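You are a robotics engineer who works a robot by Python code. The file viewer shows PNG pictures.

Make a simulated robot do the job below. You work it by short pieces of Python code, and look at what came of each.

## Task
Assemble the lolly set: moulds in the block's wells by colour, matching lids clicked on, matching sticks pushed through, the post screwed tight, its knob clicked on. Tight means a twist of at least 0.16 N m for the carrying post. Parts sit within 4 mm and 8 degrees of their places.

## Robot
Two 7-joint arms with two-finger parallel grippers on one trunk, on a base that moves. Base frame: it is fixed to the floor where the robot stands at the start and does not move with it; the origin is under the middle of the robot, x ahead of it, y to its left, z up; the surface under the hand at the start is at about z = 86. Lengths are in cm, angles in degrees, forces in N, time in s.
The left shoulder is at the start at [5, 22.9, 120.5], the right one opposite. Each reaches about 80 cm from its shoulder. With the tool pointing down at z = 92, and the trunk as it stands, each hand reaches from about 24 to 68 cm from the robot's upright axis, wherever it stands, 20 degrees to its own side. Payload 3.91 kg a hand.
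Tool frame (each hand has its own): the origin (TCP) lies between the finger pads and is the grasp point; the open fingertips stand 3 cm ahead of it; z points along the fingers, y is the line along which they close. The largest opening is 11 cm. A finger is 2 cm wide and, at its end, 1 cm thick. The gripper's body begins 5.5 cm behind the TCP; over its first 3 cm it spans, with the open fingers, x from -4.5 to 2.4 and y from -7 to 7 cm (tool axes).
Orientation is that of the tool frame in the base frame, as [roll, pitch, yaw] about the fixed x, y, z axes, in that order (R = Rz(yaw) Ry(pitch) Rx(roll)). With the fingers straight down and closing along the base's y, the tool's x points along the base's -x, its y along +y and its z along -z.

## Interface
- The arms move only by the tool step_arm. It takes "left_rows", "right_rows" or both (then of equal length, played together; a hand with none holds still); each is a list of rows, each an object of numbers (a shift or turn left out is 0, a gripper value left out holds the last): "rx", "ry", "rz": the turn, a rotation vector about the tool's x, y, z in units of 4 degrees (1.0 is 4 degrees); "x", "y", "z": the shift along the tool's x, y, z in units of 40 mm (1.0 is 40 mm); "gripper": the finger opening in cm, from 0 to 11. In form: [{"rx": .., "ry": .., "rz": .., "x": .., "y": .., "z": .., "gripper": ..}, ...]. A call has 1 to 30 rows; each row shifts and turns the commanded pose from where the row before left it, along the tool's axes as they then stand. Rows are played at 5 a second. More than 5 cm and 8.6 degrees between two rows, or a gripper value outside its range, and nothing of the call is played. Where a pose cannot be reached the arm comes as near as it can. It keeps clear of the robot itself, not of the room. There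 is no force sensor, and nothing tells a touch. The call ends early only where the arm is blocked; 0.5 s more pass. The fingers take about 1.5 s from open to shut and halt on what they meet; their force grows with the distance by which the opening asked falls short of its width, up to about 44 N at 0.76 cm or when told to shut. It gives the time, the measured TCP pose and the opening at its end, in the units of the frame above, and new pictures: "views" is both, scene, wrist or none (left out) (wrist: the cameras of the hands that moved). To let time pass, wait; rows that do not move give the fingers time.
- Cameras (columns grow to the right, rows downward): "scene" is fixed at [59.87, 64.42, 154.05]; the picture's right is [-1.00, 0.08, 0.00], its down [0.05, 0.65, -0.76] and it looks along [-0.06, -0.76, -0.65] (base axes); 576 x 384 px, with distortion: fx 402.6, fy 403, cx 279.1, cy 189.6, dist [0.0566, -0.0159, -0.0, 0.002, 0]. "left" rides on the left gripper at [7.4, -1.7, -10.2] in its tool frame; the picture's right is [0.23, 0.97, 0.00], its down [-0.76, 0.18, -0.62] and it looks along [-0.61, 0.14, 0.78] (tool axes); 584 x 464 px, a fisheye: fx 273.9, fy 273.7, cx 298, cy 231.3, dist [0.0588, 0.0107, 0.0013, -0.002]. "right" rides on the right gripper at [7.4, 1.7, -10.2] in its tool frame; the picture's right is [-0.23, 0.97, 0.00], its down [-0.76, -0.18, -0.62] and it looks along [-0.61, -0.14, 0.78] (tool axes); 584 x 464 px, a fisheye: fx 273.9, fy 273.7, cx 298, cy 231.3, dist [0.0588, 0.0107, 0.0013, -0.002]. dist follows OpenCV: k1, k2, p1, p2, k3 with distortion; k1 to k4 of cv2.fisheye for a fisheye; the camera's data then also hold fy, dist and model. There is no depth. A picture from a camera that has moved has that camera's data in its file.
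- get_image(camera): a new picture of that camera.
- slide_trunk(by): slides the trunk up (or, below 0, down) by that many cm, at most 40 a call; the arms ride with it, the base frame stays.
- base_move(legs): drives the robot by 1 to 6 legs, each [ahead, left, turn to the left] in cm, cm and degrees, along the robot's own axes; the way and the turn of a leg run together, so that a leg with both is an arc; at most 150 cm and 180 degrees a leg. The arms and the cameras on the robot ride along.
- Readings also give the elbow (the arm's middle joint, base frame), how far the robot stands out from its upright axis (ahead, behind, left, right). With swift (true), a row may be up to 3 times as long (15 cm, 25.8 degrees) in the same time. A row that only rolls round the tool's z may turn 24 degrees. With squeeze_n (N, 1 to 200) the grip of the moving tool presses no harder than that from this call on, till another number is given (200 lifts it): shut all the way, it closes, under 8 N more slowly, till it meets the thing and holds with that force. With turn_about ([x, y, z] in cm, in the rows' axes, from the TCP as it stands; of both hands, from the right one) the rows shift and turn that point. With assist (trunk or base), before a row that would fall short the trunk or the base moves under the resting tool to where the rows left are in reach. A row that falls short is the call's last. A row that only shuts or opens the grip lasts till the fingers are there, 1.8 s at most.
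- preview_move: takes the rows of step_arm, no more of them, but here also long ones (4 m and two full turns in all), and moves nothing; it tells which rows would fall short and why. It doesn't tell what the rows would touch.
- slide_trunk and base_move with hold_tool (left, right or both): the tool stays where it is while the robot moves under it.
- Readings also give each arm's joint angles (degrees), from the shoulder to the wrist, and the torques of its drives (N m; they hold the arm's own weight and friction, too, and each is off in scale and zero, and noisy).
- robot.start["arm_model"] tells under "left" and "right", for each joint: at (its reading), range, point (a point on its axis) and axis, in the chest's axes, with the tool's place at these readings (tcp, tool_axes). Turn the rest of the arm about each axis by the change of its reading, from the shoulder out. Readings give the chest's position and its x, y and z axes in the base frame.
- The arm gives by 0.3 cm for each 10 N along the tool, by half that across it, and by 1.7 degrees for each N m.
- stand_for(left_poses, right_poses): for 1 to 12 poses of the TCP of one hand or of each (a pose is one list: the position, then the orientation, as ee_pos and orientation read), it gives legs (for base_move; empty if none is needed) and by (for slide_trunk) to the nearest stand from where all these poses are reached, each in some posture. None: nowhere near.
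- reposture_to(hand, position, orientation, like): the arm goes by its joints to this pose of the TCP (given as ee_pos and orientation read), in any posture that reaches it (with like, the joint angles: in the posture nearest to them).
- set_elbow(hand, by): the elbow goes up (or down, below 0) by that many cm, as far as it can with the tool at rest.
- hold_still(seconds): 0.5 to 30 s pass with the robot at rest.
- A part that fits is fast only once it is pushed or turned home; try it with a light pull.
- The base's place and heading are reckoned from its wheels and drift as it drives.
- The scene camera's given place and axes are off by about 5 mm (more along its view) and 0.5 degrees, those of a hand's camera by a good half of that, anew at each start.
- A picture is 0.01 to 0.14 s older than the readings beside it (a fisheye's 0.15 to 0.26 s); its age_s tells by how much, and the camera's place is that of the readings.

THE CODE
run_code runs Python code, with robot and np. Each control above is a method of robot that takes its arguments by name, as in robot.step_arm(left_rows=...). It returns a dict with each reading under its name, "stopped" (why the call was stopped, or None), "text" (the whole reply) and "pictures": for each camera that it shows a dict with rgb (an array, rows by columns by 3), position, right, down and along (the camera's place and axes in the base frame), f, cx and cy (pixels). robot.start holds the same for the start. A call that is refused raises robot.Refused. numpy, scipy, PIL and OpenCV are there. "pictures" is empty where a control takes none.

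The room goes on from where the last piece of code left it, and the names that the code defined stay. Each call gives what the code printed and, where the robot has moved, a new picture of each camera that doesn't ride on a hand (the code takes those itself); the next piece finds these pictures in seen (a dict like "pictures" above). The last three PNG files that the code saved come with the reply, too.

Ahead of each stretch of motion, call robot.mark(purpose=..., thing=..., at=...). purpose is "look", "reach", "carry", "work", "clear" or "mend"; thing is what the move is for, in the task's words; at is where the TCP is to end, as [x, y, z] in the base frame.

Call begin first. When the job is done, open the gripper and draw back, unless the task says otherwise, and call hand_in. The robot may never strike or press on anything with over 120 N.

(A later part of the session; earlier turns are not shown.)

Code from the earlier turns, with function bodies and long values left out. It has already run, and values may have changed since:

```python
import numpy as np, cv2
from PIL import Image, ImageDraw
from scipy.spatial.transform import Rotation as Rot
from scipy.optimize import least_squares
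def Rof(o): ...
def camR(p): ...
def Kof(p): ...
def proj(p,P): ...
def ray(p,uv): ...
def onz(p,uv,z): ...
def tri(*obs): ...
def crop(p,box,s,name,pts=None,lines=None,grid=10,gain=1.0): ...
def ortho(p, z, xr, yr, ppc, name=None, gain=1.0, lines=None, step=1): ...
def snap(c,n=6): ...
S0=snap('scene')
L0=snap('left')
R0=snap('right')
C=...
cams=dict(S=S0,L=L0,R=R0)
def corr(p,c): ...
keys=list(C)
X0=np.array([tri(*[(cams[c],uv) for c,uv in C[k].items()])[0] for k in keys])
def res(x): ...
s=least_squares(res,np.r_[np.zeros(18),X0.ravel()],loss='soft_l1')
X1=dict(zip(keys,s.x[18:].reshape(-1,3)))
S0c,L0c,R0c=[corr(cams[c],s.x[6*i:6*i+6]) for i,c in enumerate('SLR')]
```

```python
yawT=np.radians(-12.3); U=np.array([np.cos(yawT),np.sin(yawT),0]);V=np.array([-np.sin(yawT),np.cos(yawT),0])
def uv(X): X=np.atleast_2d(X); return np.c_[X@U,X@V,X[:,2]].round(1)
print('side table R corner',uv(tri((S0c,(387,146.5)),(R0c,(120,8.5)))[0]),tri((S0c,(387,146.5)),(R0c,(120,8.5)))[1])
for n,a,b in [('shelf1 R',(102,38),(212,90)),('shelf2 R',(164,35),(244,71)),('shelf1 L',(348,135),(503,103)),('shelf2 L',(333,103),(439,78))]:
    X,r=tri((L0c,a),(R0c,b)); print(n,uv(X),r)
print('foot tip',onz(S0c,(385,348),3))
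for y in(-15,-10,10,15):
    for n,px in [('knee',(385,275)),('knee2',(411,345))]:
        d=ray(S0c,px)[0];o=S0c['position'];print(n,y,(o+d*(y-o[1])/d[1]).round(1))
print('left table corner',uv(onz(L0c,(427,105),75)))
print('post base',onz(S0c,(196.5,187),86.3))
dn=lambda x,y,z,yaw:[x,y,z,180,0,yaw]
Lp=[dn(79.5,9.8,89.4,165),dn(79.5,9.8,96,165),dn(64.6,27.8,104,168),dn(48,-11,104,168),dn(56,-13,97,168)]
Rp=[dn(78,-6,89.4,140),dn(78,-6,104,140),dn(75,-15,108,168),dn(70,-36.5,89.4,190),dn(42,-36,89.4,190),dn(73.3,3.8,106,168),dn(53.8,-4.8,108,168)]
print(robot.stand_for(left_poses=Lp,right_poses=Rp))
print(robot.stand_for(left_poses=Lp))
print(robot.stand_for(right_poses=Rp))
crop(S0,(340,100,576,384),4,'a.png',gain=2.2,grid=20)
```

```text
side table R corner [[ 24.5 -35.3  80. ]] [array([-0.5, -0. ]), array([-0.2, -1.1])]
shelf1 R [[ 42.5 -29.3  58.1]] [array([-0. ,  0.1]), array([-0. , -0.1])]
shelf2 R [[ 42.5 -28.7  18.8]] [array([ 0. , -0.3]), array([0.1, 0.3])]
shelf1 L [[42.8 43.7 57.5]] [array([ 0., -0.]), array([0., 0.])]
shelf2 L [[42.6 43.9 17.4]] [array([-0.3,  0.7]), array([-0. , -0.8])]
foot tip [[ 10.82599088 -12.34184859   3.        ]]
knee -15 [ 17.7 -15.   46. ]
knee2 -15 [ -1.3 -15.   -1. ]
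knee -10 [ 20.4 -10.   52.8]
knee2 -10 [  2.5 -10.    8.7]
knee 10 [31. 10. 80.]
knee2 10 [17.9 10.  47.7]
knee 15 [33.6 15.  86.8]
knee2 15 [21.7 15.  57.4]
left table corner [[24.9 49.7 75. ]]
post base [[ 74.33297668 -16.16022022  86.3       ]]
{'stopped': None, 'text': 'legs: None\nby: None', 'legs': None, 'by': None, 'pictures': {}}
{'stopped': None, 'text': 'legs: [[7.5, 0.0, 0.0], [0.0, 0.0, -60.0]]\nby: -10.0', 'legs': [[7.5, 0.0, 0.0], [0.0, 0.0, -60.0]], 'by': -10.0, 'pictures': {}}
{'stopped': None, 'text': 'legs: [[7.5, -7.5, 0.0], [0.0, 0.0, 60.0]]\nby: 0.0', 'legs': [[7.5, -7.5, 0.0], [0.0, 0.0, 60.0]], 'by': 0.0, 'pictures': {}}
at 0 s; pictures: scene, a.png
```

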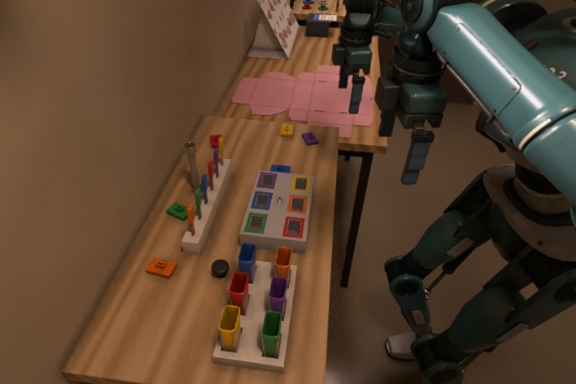

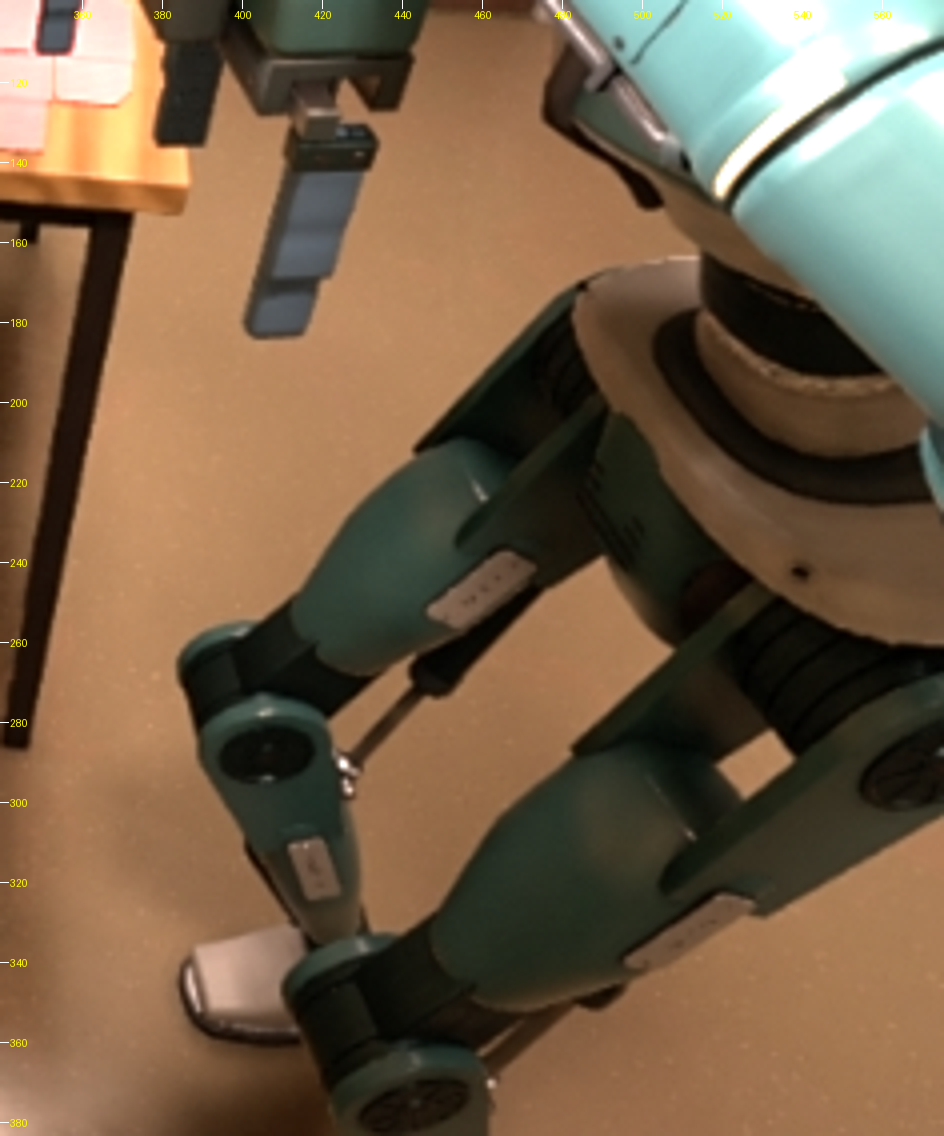

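```python
def box(c,R,lo,hi):
    P=np.array([[x,y,z] for x in(lo[0],hi[0]) for y in(lo[1],hi[1]) for z in(lo[2],hi[2])])@np.array(R).T+c
    return [P[[i,j]] for i in range(8) for j in range(i) if bin(i^j).count('1')==1]
st=robot.start
ls=[];pts=[]
for h,sg in(('left',-1),('right',1)):
    c=np.array(st[h+'_ee_pos']);R=Rof(st[h+'_orientation'])
    ls+=box(c,R,(-4.5,-7,-8.5),(2.4,7,-5.5))+box(c,R,(-1,5.5,0),(1,6.5,3))+box(c,R,(-1,-6.5,0),(1,-5.5,3))
    pts.append(c+R@np.array([7.4,1.7*sg,-10.2]))
crop(S0c,(320,0,490,195),6,'a.png',gain=2.5);crop(S0c,(320,0,490,195),6,'b.png',gain=2.5,lines=ls,pts=pts)
AM=st['arm_model']
def fk(h,q):
    m=AM[h];R=np.eye(3);t=np.zeros(3);pp=[]
    for i in range(7):
        a=np.array(m['axis'][i]);p=np.array(m['point'][i]);Ri=Rot.from_rotvec(a/np.linalg.norm(a)*np.radians(q[i]-m['at'][i])).as_matrix()
        pp.append(R@p+t)
        t=t+R@(p-Ri@p);R=R@Ri
    return R@np.array(m['tcp'])+t,R@np.array(m['tool_axes']).T,pp
def ik(h,P,R,q0,chest,hd):
    Rz=Rot.from_euler('z',hd,degrees=True).as_matrix();P=Rz.T@(np.array(P)-chest);R=Rz.T@R
    rg=np.array(AM[h]['range'])
    def f(q):
        p,r,_=fk(h,q);return np.r_[p-P,Rot.from_matrix(r@R.T).as_rotvec()*30,(q-q0)*0.001]
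    s=least_squares(f,np.clip(q0,rg[:,0]+3.1,rg[:,1]-3.1),bounds=(rg[:,0]+3,rg[:,1]-3));return s.x,np.linalg.norm(s.fun[:6])
W=lambda u,v,z:U*u+V*v+np.array([0,0,z])
Rd=lambda a:Rof([180,0,167.7+a])
T=[('left',75.6,26.5,89.4,90),('left',75.6,26.5,89.4,-90),('left',77.9,10.3,89.4,67),('left',77.9,10.3,89.4,-113),('right',77.9,10.3,89.4,67),('left',49.3,-.6,104,0),('left',57.7,-.6,95,0),('left',50.2,40.9,104,0),
('right',76.3,-20.7,89.4,20),('right',48.8,-26.5,89.4,25),('right',76,0,100,0),('right',70.7,19.3,97,0),('right',49.3,14.4,106,0),('right',53.5,6.9,106,150),('right',53.5,6.9,106,-150)]
for bu,bv,z in[(17,7,120.5),(18,6,117)]:
    print(bu,bv,z)
    for h,u,v,zz,a in T:
        q,e=ik(h,W(u,v,zz),Rd(a),np.array(AM[h]['at']),W(bu,bv,z),-12.3);print(h,u,v,zz,a,q.round(0),round(e,2))
```

```text
17 7 120.5
left 75.6 26.5 89.4 90 [ 81.  25. -98.  59. -91.  76. -56.] 0.0
left 75.6 26.5 89.4 -90 [ 105.   22. -144.   98. -112.   38. -169.] 15.14
left 77.9 10.3 89.4 67 [ 80.  -7. -99.  24. -87.  77. -81.] 0.0
left 77.9 10.3 89.4 -113 [ 105.    3. -144.   93. -118.   30. -169.] 18.38
right 77.9 10.3 89.4 67 [  91.   -1. -117.   65.  -90.   61. -169.] 10.46
left 49.3 -0.6 104 0 [ 97.   2. -91. 103. -84.  87. -79.] 0.0
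left 57.7 -0.6 95 0 [ 87.   2. -98.  86. -93.  82. -95.] 0.0
left 50.2 40.9 104 0 [  97.   83.  -92.  128.  -86.   93. -135.] 0.0
right 76.3 -20.7 89.4 20 [  83.   34. -101.   63.  -90.   73. -169.] 1.87
right 48.8 -26.5 89.4 25 [  57.   81.  -81.  126. -108.   74. -158.] 0.0
right 76 0 100 0 [  83.    9.  -77.   53. -103.   95. -137.] 0.0
right 70.7 19.3 97 0 [  85.  -20.  -90.   32.  -94.   86. -128.] 0.43
right 49.3 14.4 106 0 [ 82.   1. -75. 103. -95. 106. -79.] 0.0
right 53.5 6.9 106 150 [ 167.  -20. -144.  119. -161.  -34. -125.] 6.36
right 53.5 6.9 106 -150 [ 76.  13. -68. 108. -98. 112.  61.] 0.0
18 6 117
left 75.6 26.5 89.4 90 [ 84.  30. -97.  66. -90.  79. -53.] 0.0
left 75.6 26.5 89.4 -90 [ 110.   23. -144.  103. -110.   40. -169.] 15.52
left 77.9 10.3 89.4 67 [ 84.   1. -98.  41. -87.  80. -73.] 0.0
left 77.9 10.3 89.4 -113 [ 111.    4. -144.   98. -116.   30. -169.] 18.39
right 77.9 10.3 89.4 67 [  92.   -0. -112.   67.  -90.   67. -169.] 9.87
left 49.3 -0.6 104 0 [101.   4. -89. 106. -79.  89. -78.] 0.0
left 57.7 -0.6 95 0 [ 90.   4. -95.  91. -90.  85. -93.] 0.0
left 50.2 40.9 104 0 [ 101.   86.  -89.  128.  -82.   99. -137.] 0.0
right 76.3 -20.7 89.4 20 [  85.   36.  -98.   65.  -90.   78. -169.] 0.75
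right 48.8 -26.5 89.4 25 [  61.   83.  -78.  131. -104.   79. -156.] 0.0
right 76 0 100 0 [  85.    9.  -76.   56. -101.   98. -134.] 0.0
right 70.7 19.3 97 0 [  89.  -20.  -90.   35.  -91.   89. -125.] 0.41
right 49.3 14.4 106 0 [ 87.  -2. -73. 102. -90. 108. -77.] 0.0
right 53.5 6.9 106 150 [  90.   -1.  -72.  138.  -84.  112. -169.] 21.65
right 53.5 6.9 106 -150 [ 86.  12. -71. 107. -88. 108.  64.] 0.0
at 0 s; pictures: a.png, b.png
```

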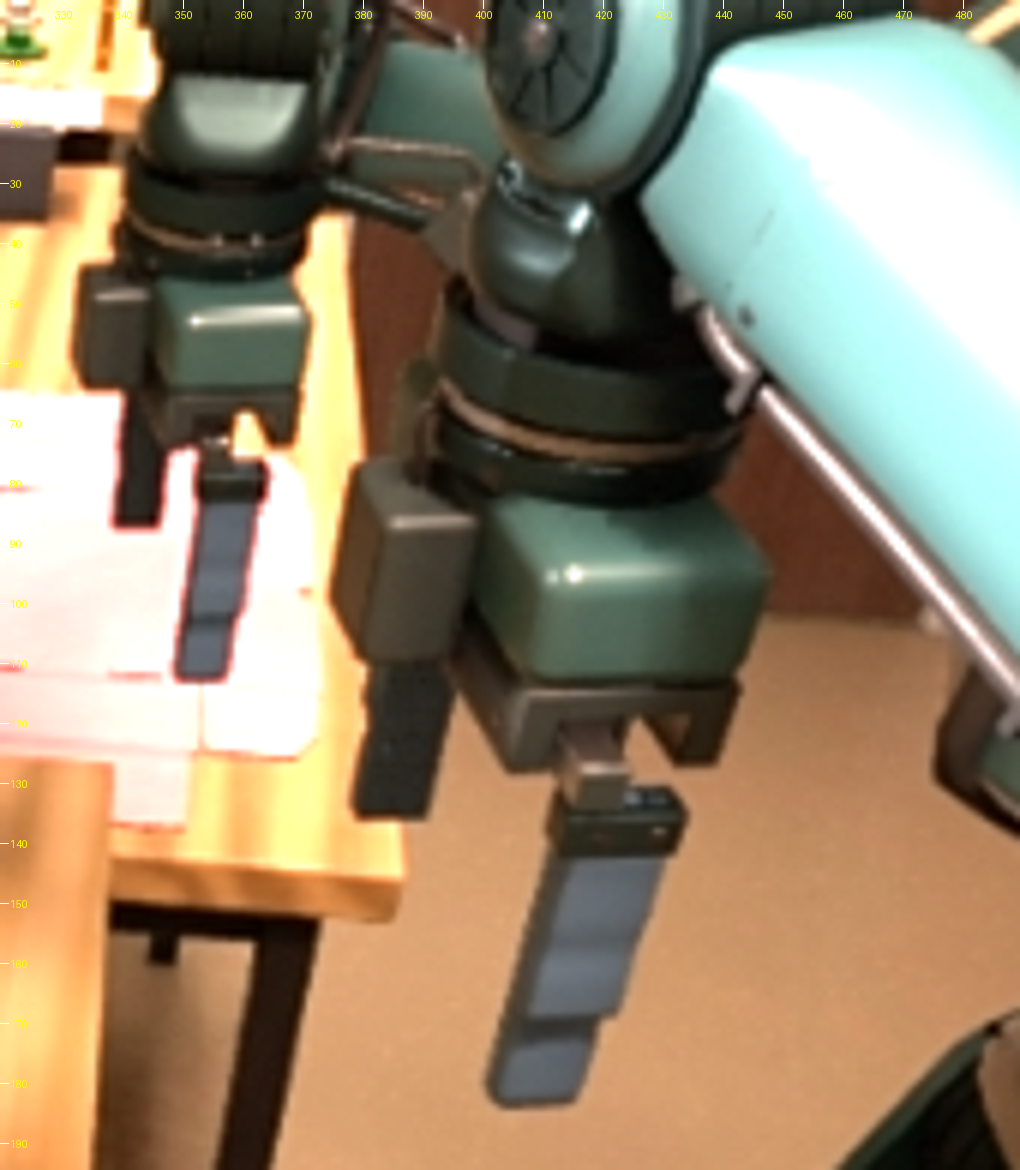

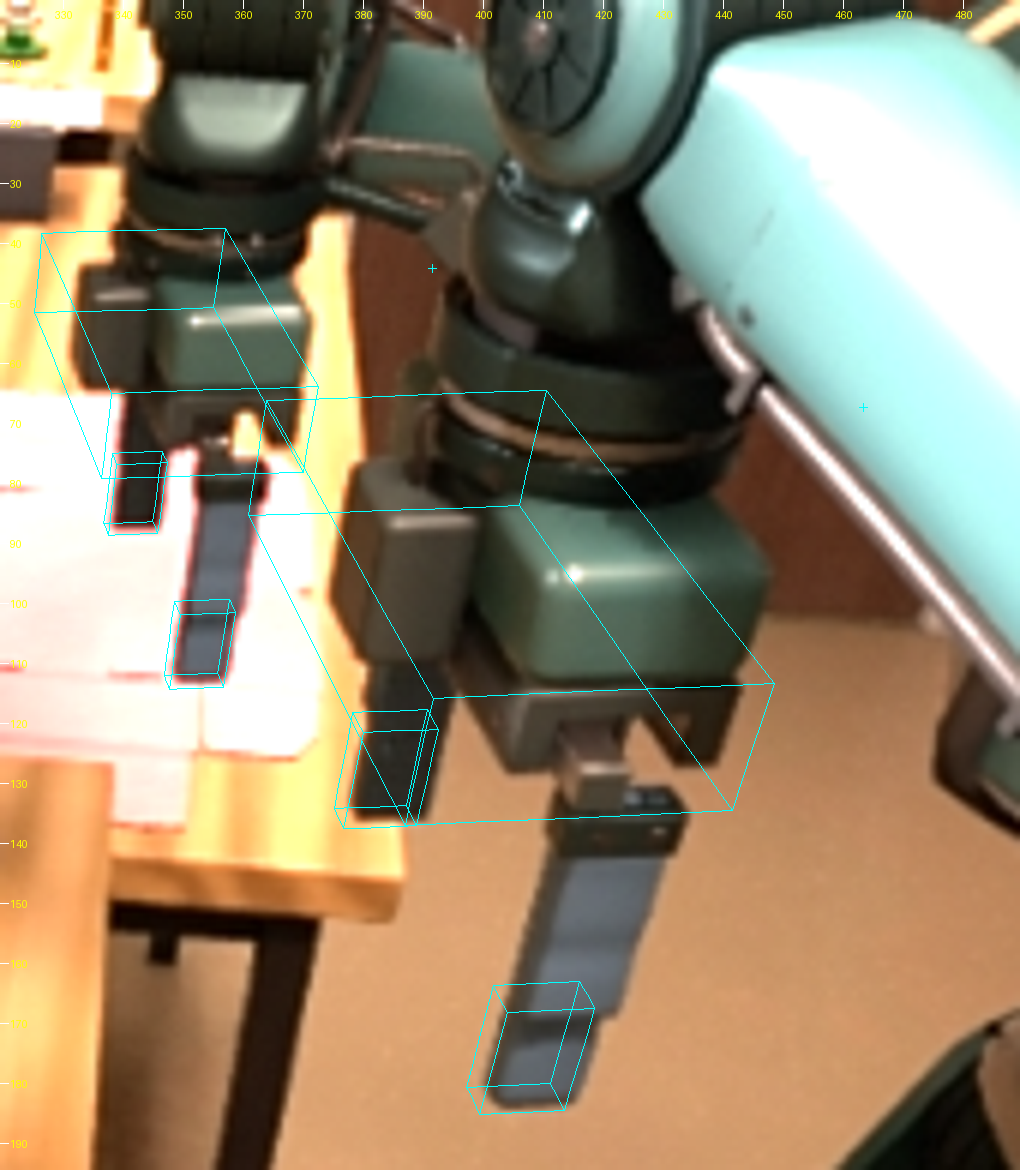

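```python
def totool(h,rd,X): return (np.atleast_2d(X)-np.array(rd[h+'_ee_pos']))@Rof(rd[h+'_orientation'])
def toolray(h,rd,p,px,axis,val):
    R=Rof(rd[h+'_orientation']);o=totool(h,rd,p['position'])[0];d=ray(p,px)@R
    return o+d*((val-o[axis])/d[:,axis])[:,None]
print(toolray('left',st,L0c,[(104,258),(478,309),(68,314),(502,366)],0,2.4).round(2))
print(toolray('right',st,R0c,[(111,297),(493,236),(86,348),(531,295)],0,2.4).round(2))
ims=[]
for c in[(78.3,-6.5),(79.5,9.8),(70.2,-36.5),(52.4,-21.3),(48.7,-41.3),(42,-36.3)]:
    ims.append(ortho(S0c,87.2,(c[0]-5,c[0]+5),(c[1]-5,c[1]+5),40,'im',gain=1.4))
def sheet(ims,n,name):
    w=max(i.width for i in ims);h=max(i.height for i in ims);S=Image.new('RGB',(w*n,h*((len(ims)+n-1)//n)))
    for k,i in enumerate(ims): S.paste(i,(w*(k%n),h*(k//n)))
    S.save(name)
sheet(ims,3,'a.png')
ims=[crop(L0,(130,140,215,225),6,None,gain=2.5),crop(L0,(370,185,455,270),6,None,gain=2.5),crop(R0,(145,175,230,260),6,None,gain=2.5),crop(R0,(380,130,465,215),6,None,gain=2.5)]
sheet(ims,2,'b.png')
crop(R0,(155,135,225,230),11,'c.png',gain=1.3)
```

```text
[[ 2.4  -5.58 -6.  ]
 [ 2.4   5.62 -5.84]
 [ 2.4  -5.59 -7.79]
 [ 2.4   5.5  -7.93]]
[[ 2.4  -5.45 -5.74]
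 [ 2.4   5.41 -5.82]
 [ 2.4  -5.4  -7.58]
 [ 2.4   5.32 -7.65]]
at 0 s; pictures: a.png, b.png, c.png
```

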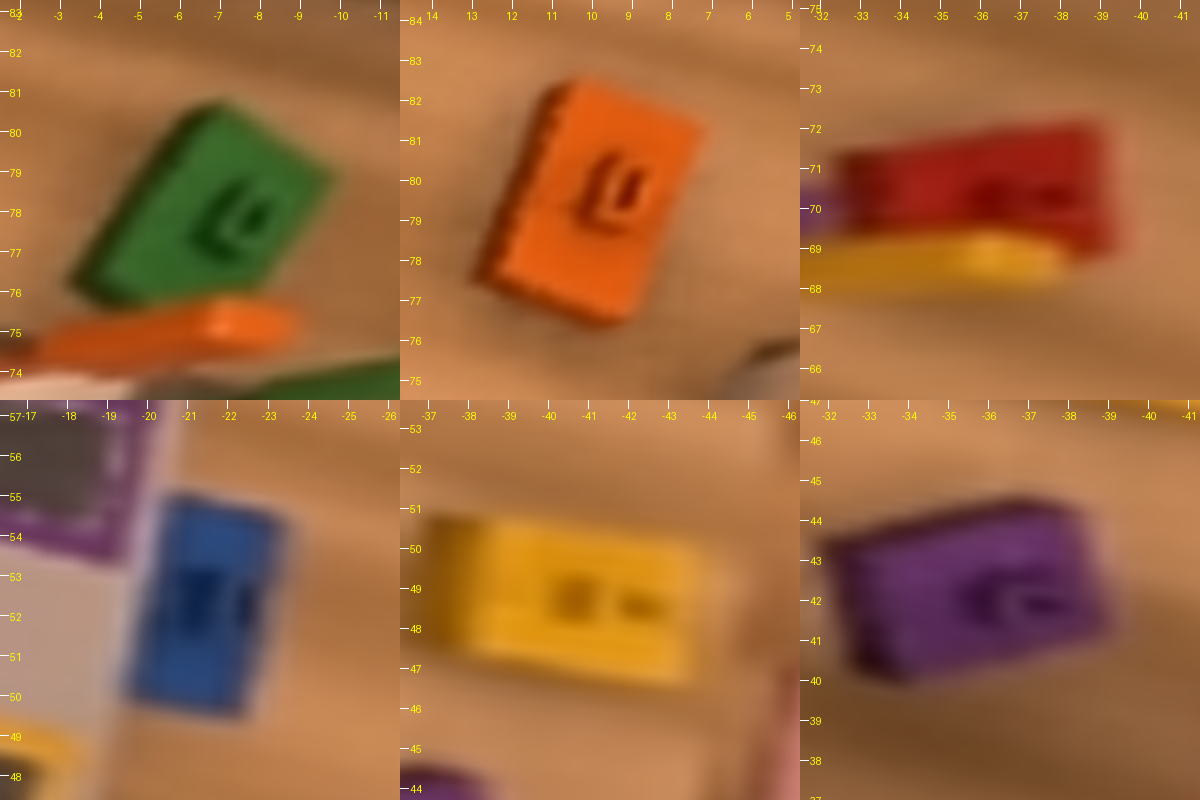

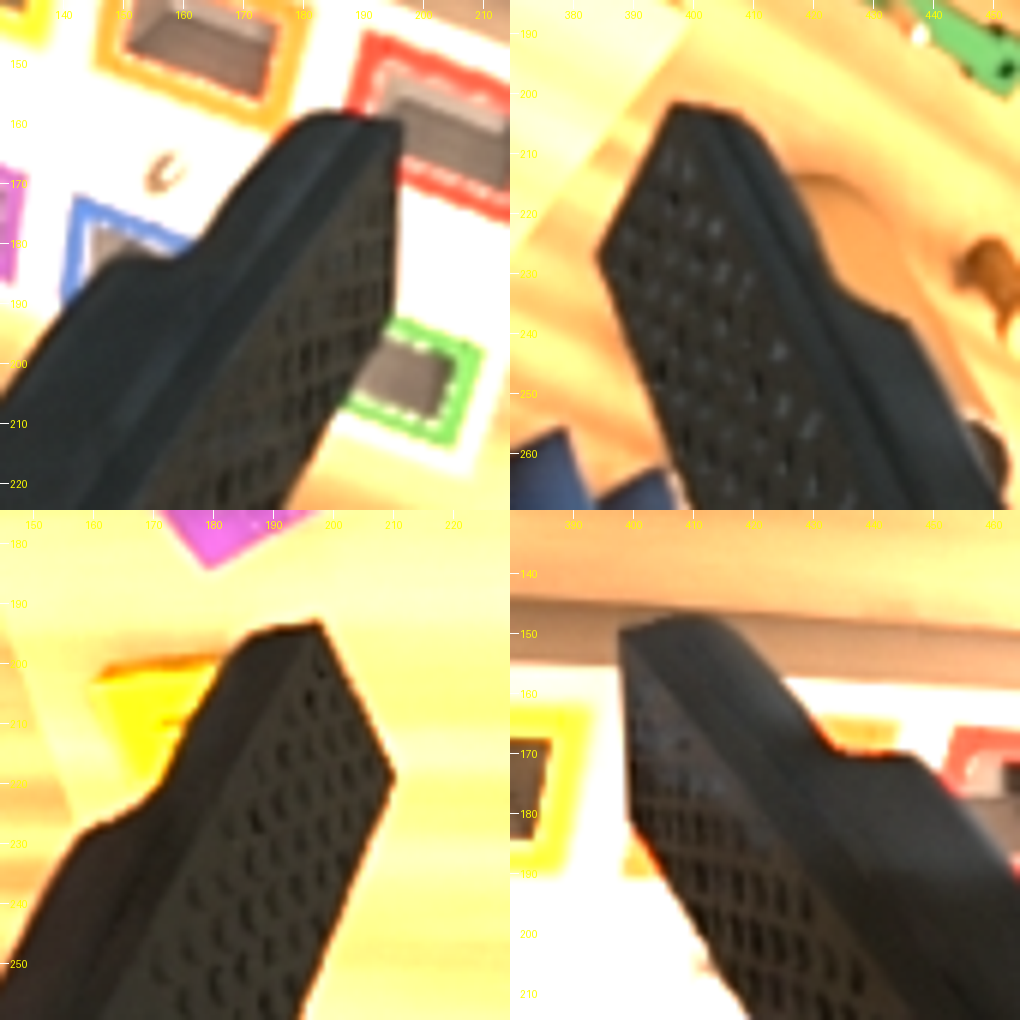

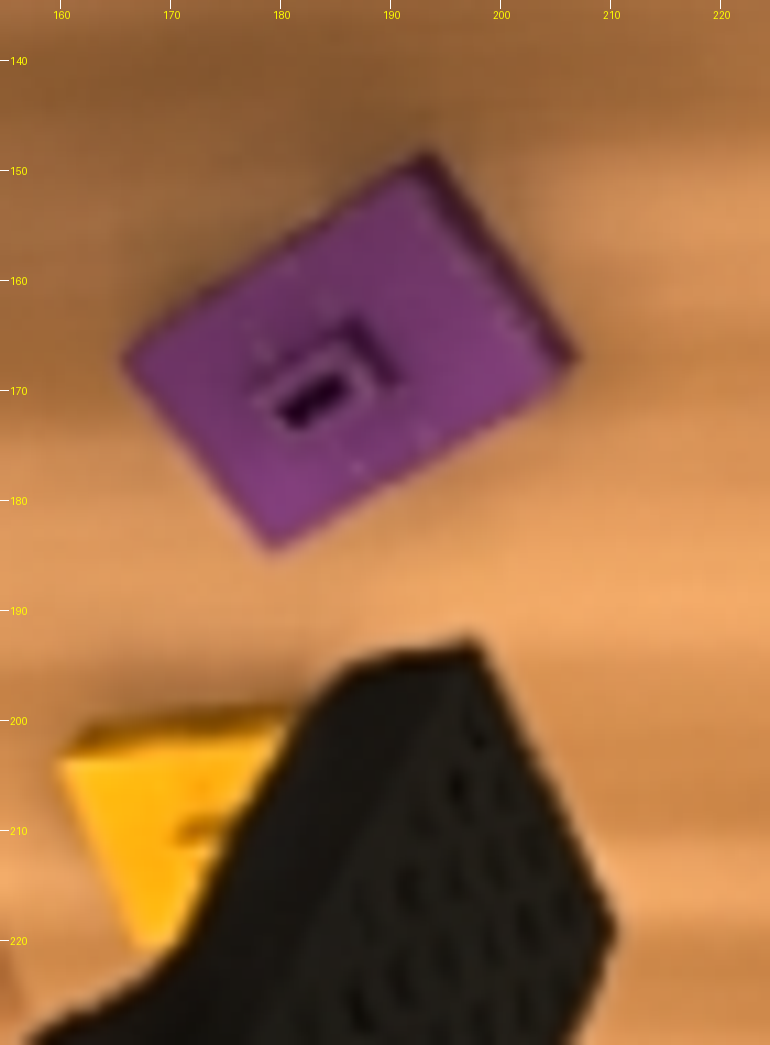

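```python
robot.mark(purpose='reach',thing='the lolly set (drive up to the table)',at=[59.8,6.3,120.7])
r=robot.base_move(legs=[[18.0,3.0,-15.0]])
print(r['text'])
rd1=r
S1=snap('scene');L1=snap('left',10);R1=snap('right',10)
crop(L1,(0,0,584,464),2,'a.png',grid=50);crop(R1,(0,0,584,464),2,'b.png',grid=50);crop(S1,(130,0,400,200),4,'c.png',gain=2,grid=20)
```

```text
time_s: 5.9
left_ee_pos: [53.86, 9.63, 120.72]
left_orientation: [-180.0, 0.1, 169.4]
left_width: 11.01
left_joint angles: [111.6, 42.5, -79.7, 108.1, -66.1, 107.8, -109.1]
left_joint torques: [11.22, -1.26, 5.13, -2.16, 0.06, 0.0, -0.03]
left_elbow: [47.92, 37.25, 129.51]
right_ee_pos: [46.5, -23.92, 111.86]
right_orientation: [-180.0, -0.1, 169.2]
right_width: 11.0
right_joint angles: [82.5, 45.6, -60.1, 119.0, -82.5, 113.9, -106.4]
right_joint torques: [9.56, 0.86, 6.38, -1.55, -0.04, 0.06, -0.02]
right_elbow: [32.06, -47.44, 118.39]
trunk travel left (down, up): [-42.5, 7.8]
robot x, y, heading: [13.24, 1.04, -10.4]
stands out: [42.9, 29.5, 48.8, 50.8]
chest position: [13.03, 0.96, 120.55]
chest axes: [[0.9825, -0.1861, 0.0], [0.1861, 0.9825, 0.0], [0.0, 0.0, 1.0]]
stopped in leg 1: the robot was blocked (the scanner: something stands in the base's way); the commanded pose is now the measured one
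at 6 s; pictures: scene, a.png, b.png, c.png
```

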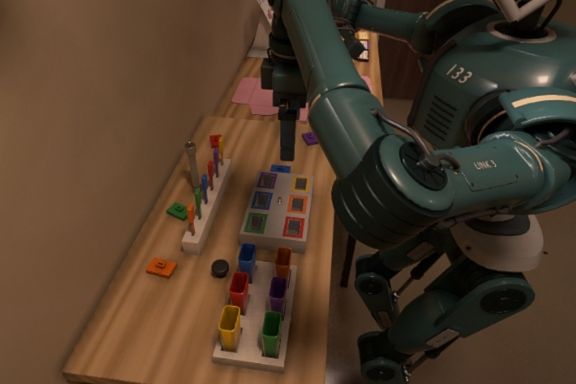

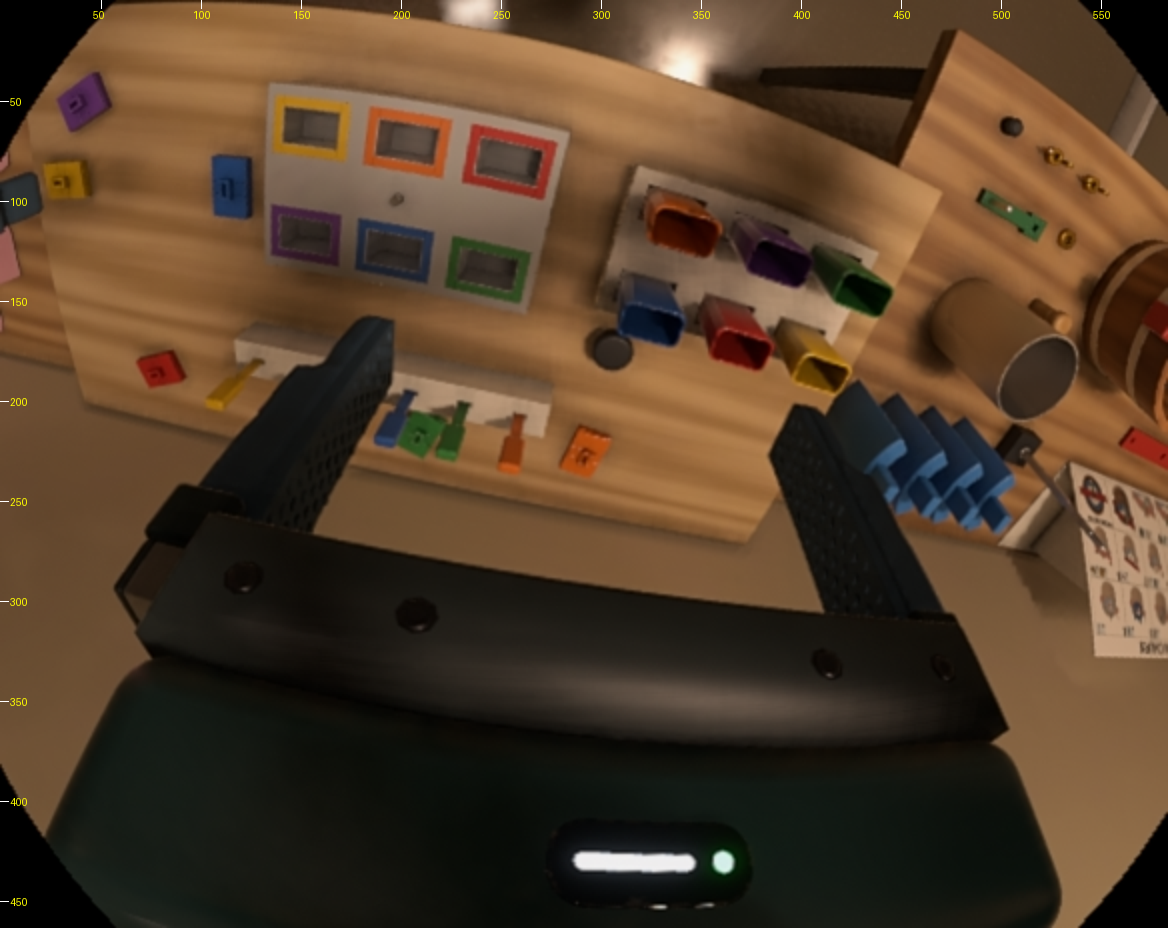

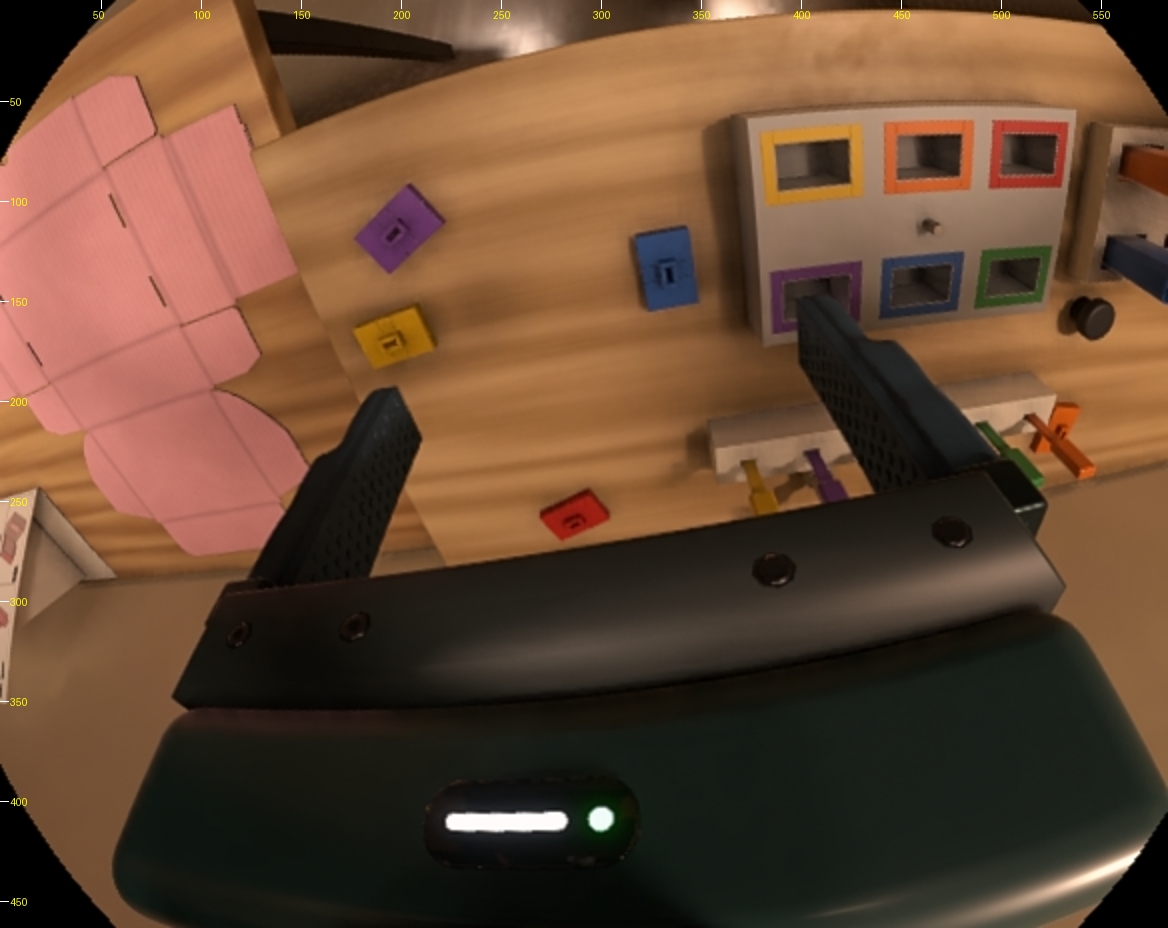

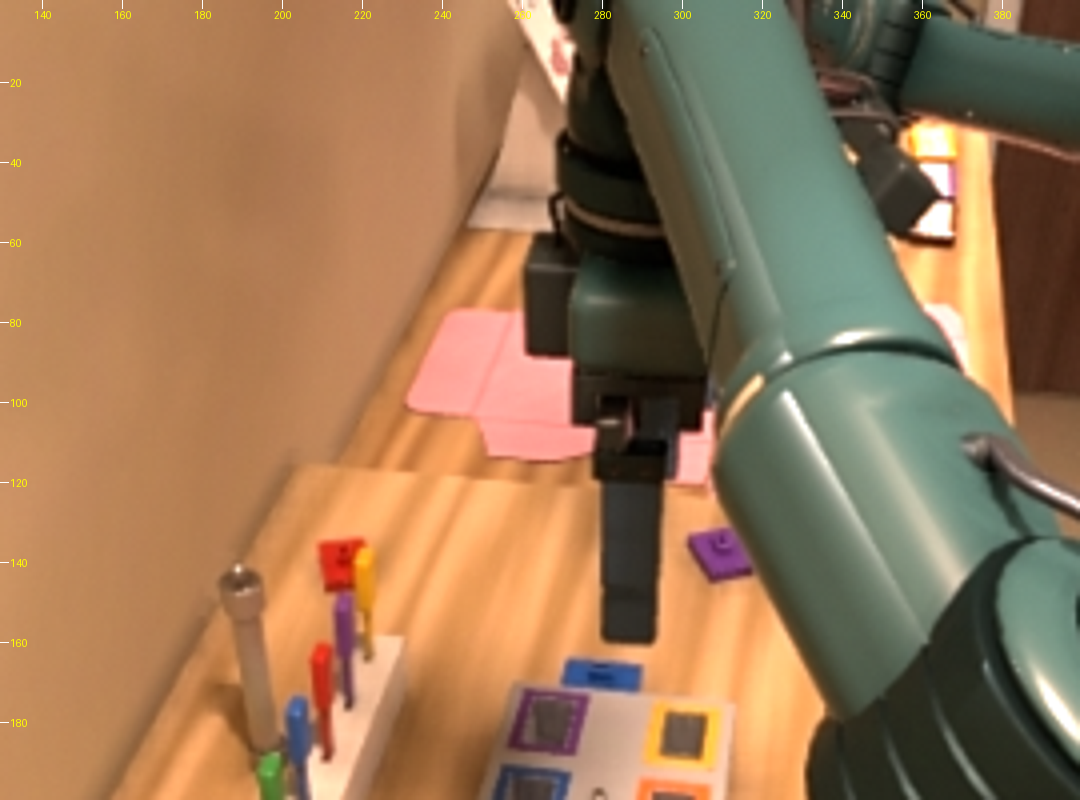

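```python
lib2=r'''
from scipy.ndimage import map_coordinates, gaussian_filter1d
def Rz(a): return Rot.from_euler('z',a,degrees=True).as_matrix()
def rect(cx,cy,hx,hy,z,trim=0.15):
    return [[(cx-hx,cy-hy+trim,z),(cx-hx,cy+hy-trim,z)],[(cx+hx,cy-hy+trim,z),(cx+hx,cy+hy-trim,z)],
            [(cx-hx+trim,cy-hy,z),(cx+hx-trim,cy-hy,z)],[(cx-hx+trim,cy+hy,z),(cx+hx-trim,cy+hy,z)]]
def find_edges(p,segs,search=3,step=2.0,thr=6,mask=None,chan=None,sign=None):
    img=np.array(p['rgb'],float);H,Wd=img.shape[:2];out=[]
    if chan is not None: img=chan(img)[...,None]
    ts=np.arange(-search-2,search+2.01,0.25)
    for i,(A,B) in enumerate(np.array(segs,float)):
        ab=proj(p,[A,B]);n=int(np.linalg.norm(ab[1]-ab[0])/step)+1
        if n>300: continue
        for t in (np.arange(n)+0.5)/n:
            q=proj(p,[A+(B-A)*t,A+(B-A)*(t+1e-3)]);d=q[1]-q[0];d/=np.linalg.norm(d);nn=np.array([-d[1],d[0]]);c=q[0]
            if not(search+3<c[0]<Wd-search-3 and search+3<c[1]<H-search-3): continue
            if mask is not None and mask[int(c[1]+.5),int(c[0]+.5)]: continue
            prof=0
            for o in(-0.7,0,0.7):
                P=c+o*d+ts[:,None]*nn
                prof=prof+np.stack([map_coordinates(img[...,k],[P[:,1],P[:,0]],order=1) for k in range(img.shape[2])],1)/3
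            g=gaussian_filter1d(prof,2.0,axis=0,order=1)*4;m=np.linalg.norm(g,axis=1)
            w=m*np.exp(-0.5*(ts/(search*0.9))**2);w[np.abs(ts)>search]=0
            loc=np.r_[False,(m[1:-1]>=m[:-2])&(m[1:-1]>=m[2:]),False];w[~loc]=0
            k=np.argmax(w)
            if w[k]<=0 or m[k]<thr: continue
            den=m[k-1]-2*m[k]+m[k+1];s=ts[k]+(0.25*0.5*(m[k-1]-m[k+1])/den if den<0 else 0)
            out.append((i,t,*(c+s*nn),*nn,m[k]))
    return np.array(out).reshape(-1,7)
def edge_res(p,segs,E):
    if len(E)==0: return np.zeros(0)
    S=np.array(segs,float)[E[:,0].astype(int)];P=S[:,0]+(S[:,1]-S[:,0])*E[:,1:2]
    return np.sum((proj(p,P)-E[:,2:4])*E[:,4:6],1)
def darkmask(p,thr=55,dil=3):
    a=cv2.GaussianBlur(np.array(p['rgb'],np.float32),(0,0),1.0);m=((a.max(2)<thr)&(a.max(2)-a.min(2)<25)).astype(np.uint8)
    m=cv2.morphologyEx(m,cv2.MORPH_OPEN,np.ones((7,7)))
    return cv2.dilate(m,np.ones((2*dil+1,2*dil+1)))>0
def place(segs,pose):
    return np.array(segs,float)@Rz(pose[3]).T+np.array(pose[:3])
def chroma(img):
    s=img.sum(2)+30
    return None
'''
open('lib2.py','w').write(lib2);exec(lib2)
def blocksegs(d,outline=True):
    pu,pv,hu,hv,bu,bv=d;S=[]
    for i in(-1,1):
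        for j in(-1,0,1): S+=rect(i*pu,j*pv,hu,hv,0)
    if outline: S+=rect(0,0,bu,bv,-0.02)
    return S
def planar(p,t):
    q=dict(p);R=Rz(t[2]);q['position']=R@np.array(p['position'])+[t[0],t[1],0]
    for k in('right','down','along'): q[k]=R@np.array(p[k])
    return q
mt={'left':s.x[6:12].copy(),'right':s.x[12:18].copy(),'scene':s.x[:6].copy()}
bd=np.array([4.2,7.5,2.14,3.05,7.08,11.18]);bp=np.array([53.76,-4.64,90.38,-12.3])
ims=[]
for p,h in((L1,'left'),(R1,'right')):
    ims.append(ortho(corr(p,mt[h]),90.38,(43,65),(-19,9),40,'im',gain=1.2,lines=place(blocksegs(bd),bp),step=2))
ims[0].save('a.png');ims[1].save('b.png')
crop(corr(S1,mt['scene']),(320,10,390,80),12,'c.png',gain=2.2,pts=[R1['position']])
```

```text
at 6 s; pictures: a.png, b.png, c.png
```

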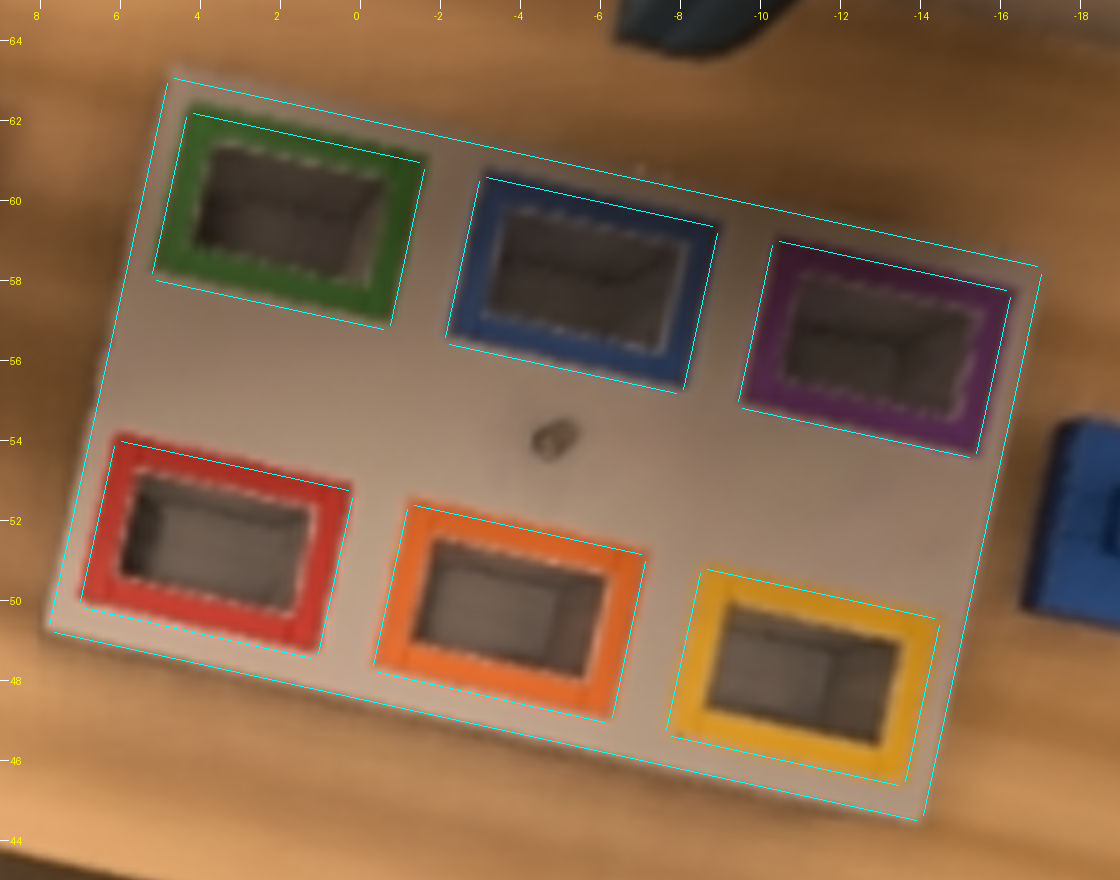

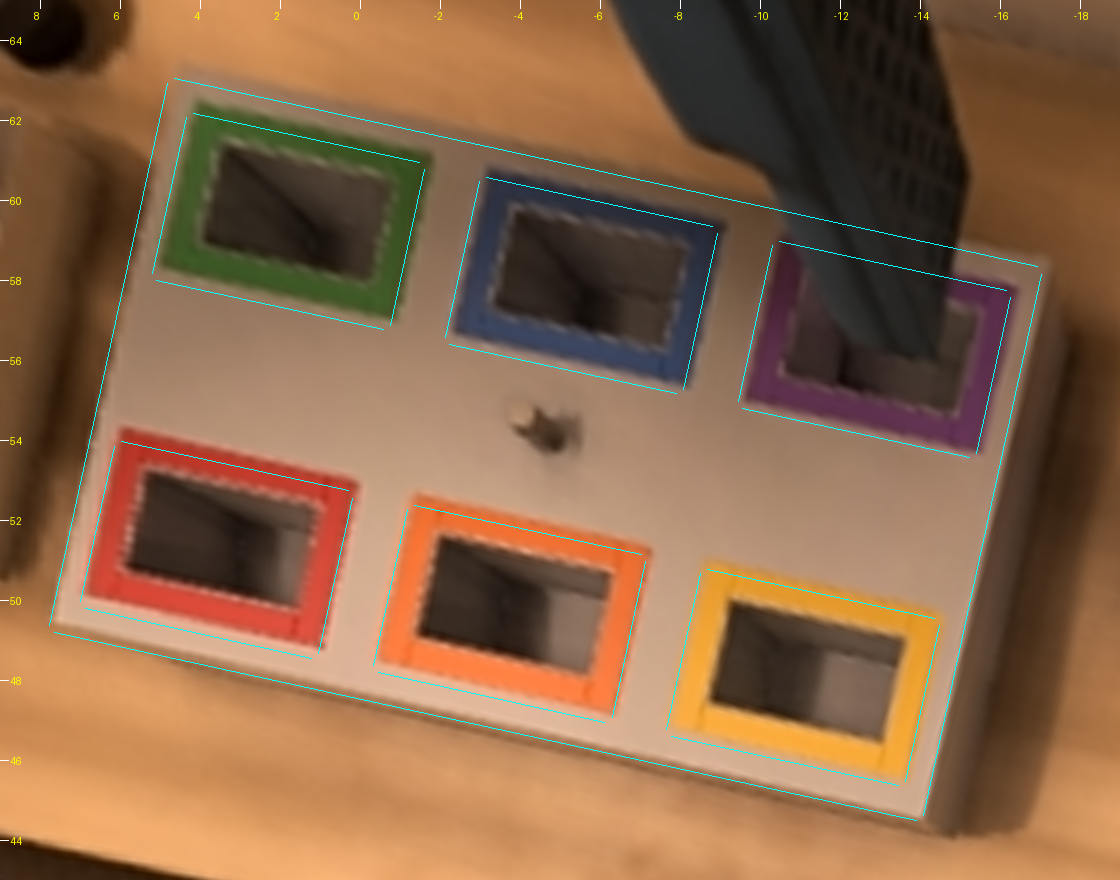

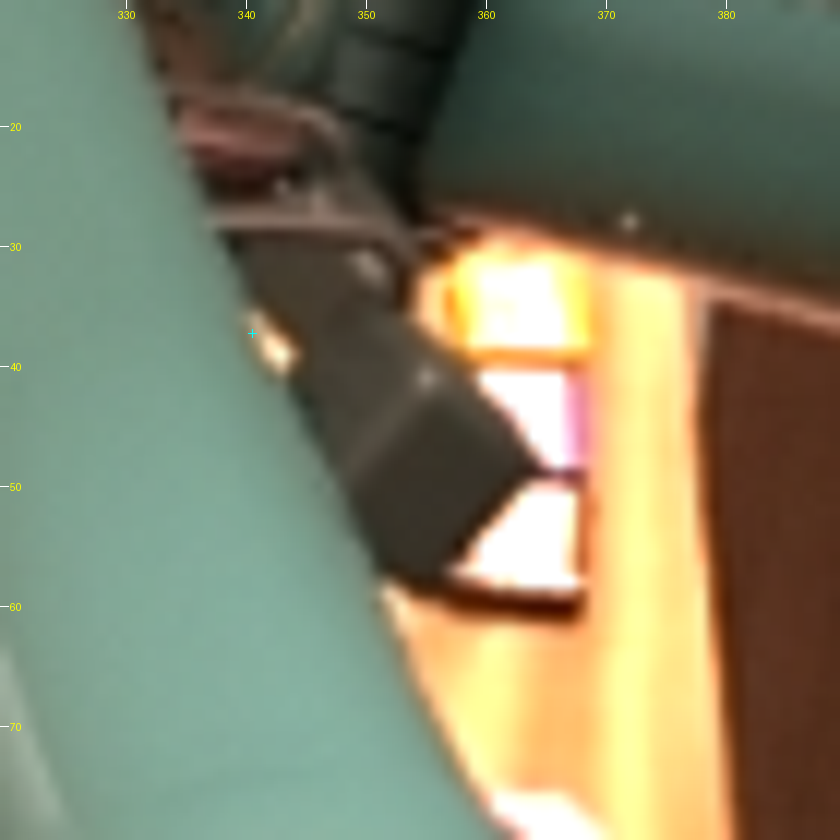

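```python
NOM={'left':None,'right':None}
def toolcam(h,rd,p):
    R=Rof(rd[h+'_orientation']);q=dict(p);q['position']=(np.array(p['position'])-rd[h+'_ee_pos'])@R
    for k in('right','down','along'): q[k]=np.array(p[k])@R
    return q
for h,rd,p in(('left',st,L0),('left',rd1,L1),('right',st,R0),('right',rd1,R1)):
    q=toolcam(h,rd,p);print(h,q['position'].round(3),q['right'].round(4),q['down'].round(4),q['along'].round(4))
def padsegs(w,hx=1.0,zt=3.0):
    S=[]
    for sg in(-1,1):
        y=sg*w/2
        S+=[[(-hx,y,zt-0.2),(-hx,y,-1.0)],[(-hx+.15,y,zt),(hx-.15,y,zt)],[(hx,y,zt-0.2),(hx,y,-3.0)]]
    return S
ims=[]
for h,rd,p in(('left',rd1,L1),('right',rd1,R1)):
    q=corr(toolcam(h,rd,p),mt[h])
    ims.append(crop(q,(120,140,240,280),4,None,gain=2.2,lines=padsegs(11)));ims.append(crop(q,(370,140,490,320),4,None,gain=2.2,lines=padsegs(11)))
sheet(ims,2,'a.png')
crop(corr(S1,mt['scene']),(320,10,390,80),8,'c.png',gain=2.2,pts=[L1['position']])
```

```text
left [  7.484  -1.614 -10.327] [0.2239 0.9746 0.0016] [-0.7614  0.1759 -0.624 ] [-0.6085  0.1385  0.7814]
left [  7.451  -1.459 -10.473] [ 0.2257  0.9742 -0.0011] [-0.7639  0.1762 -0.6209] [-0.6046  0.141   0.7839]
right [  7.28    1.612 -10.183] [-0.2269  0.9739 -0.0012] [-0.7619 -0.1783 -0.6227] [-0.6067 -0.1403  0.7825]
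right [  7.226   1.659 -10.277] [-2.265e-01  9.741e-01  1.000e-04] [-0.7621 -0.1771 -0.6227] [-0.6065 -0.1412  0.7824]
at 6 s; pictures: a.png, c.png
```

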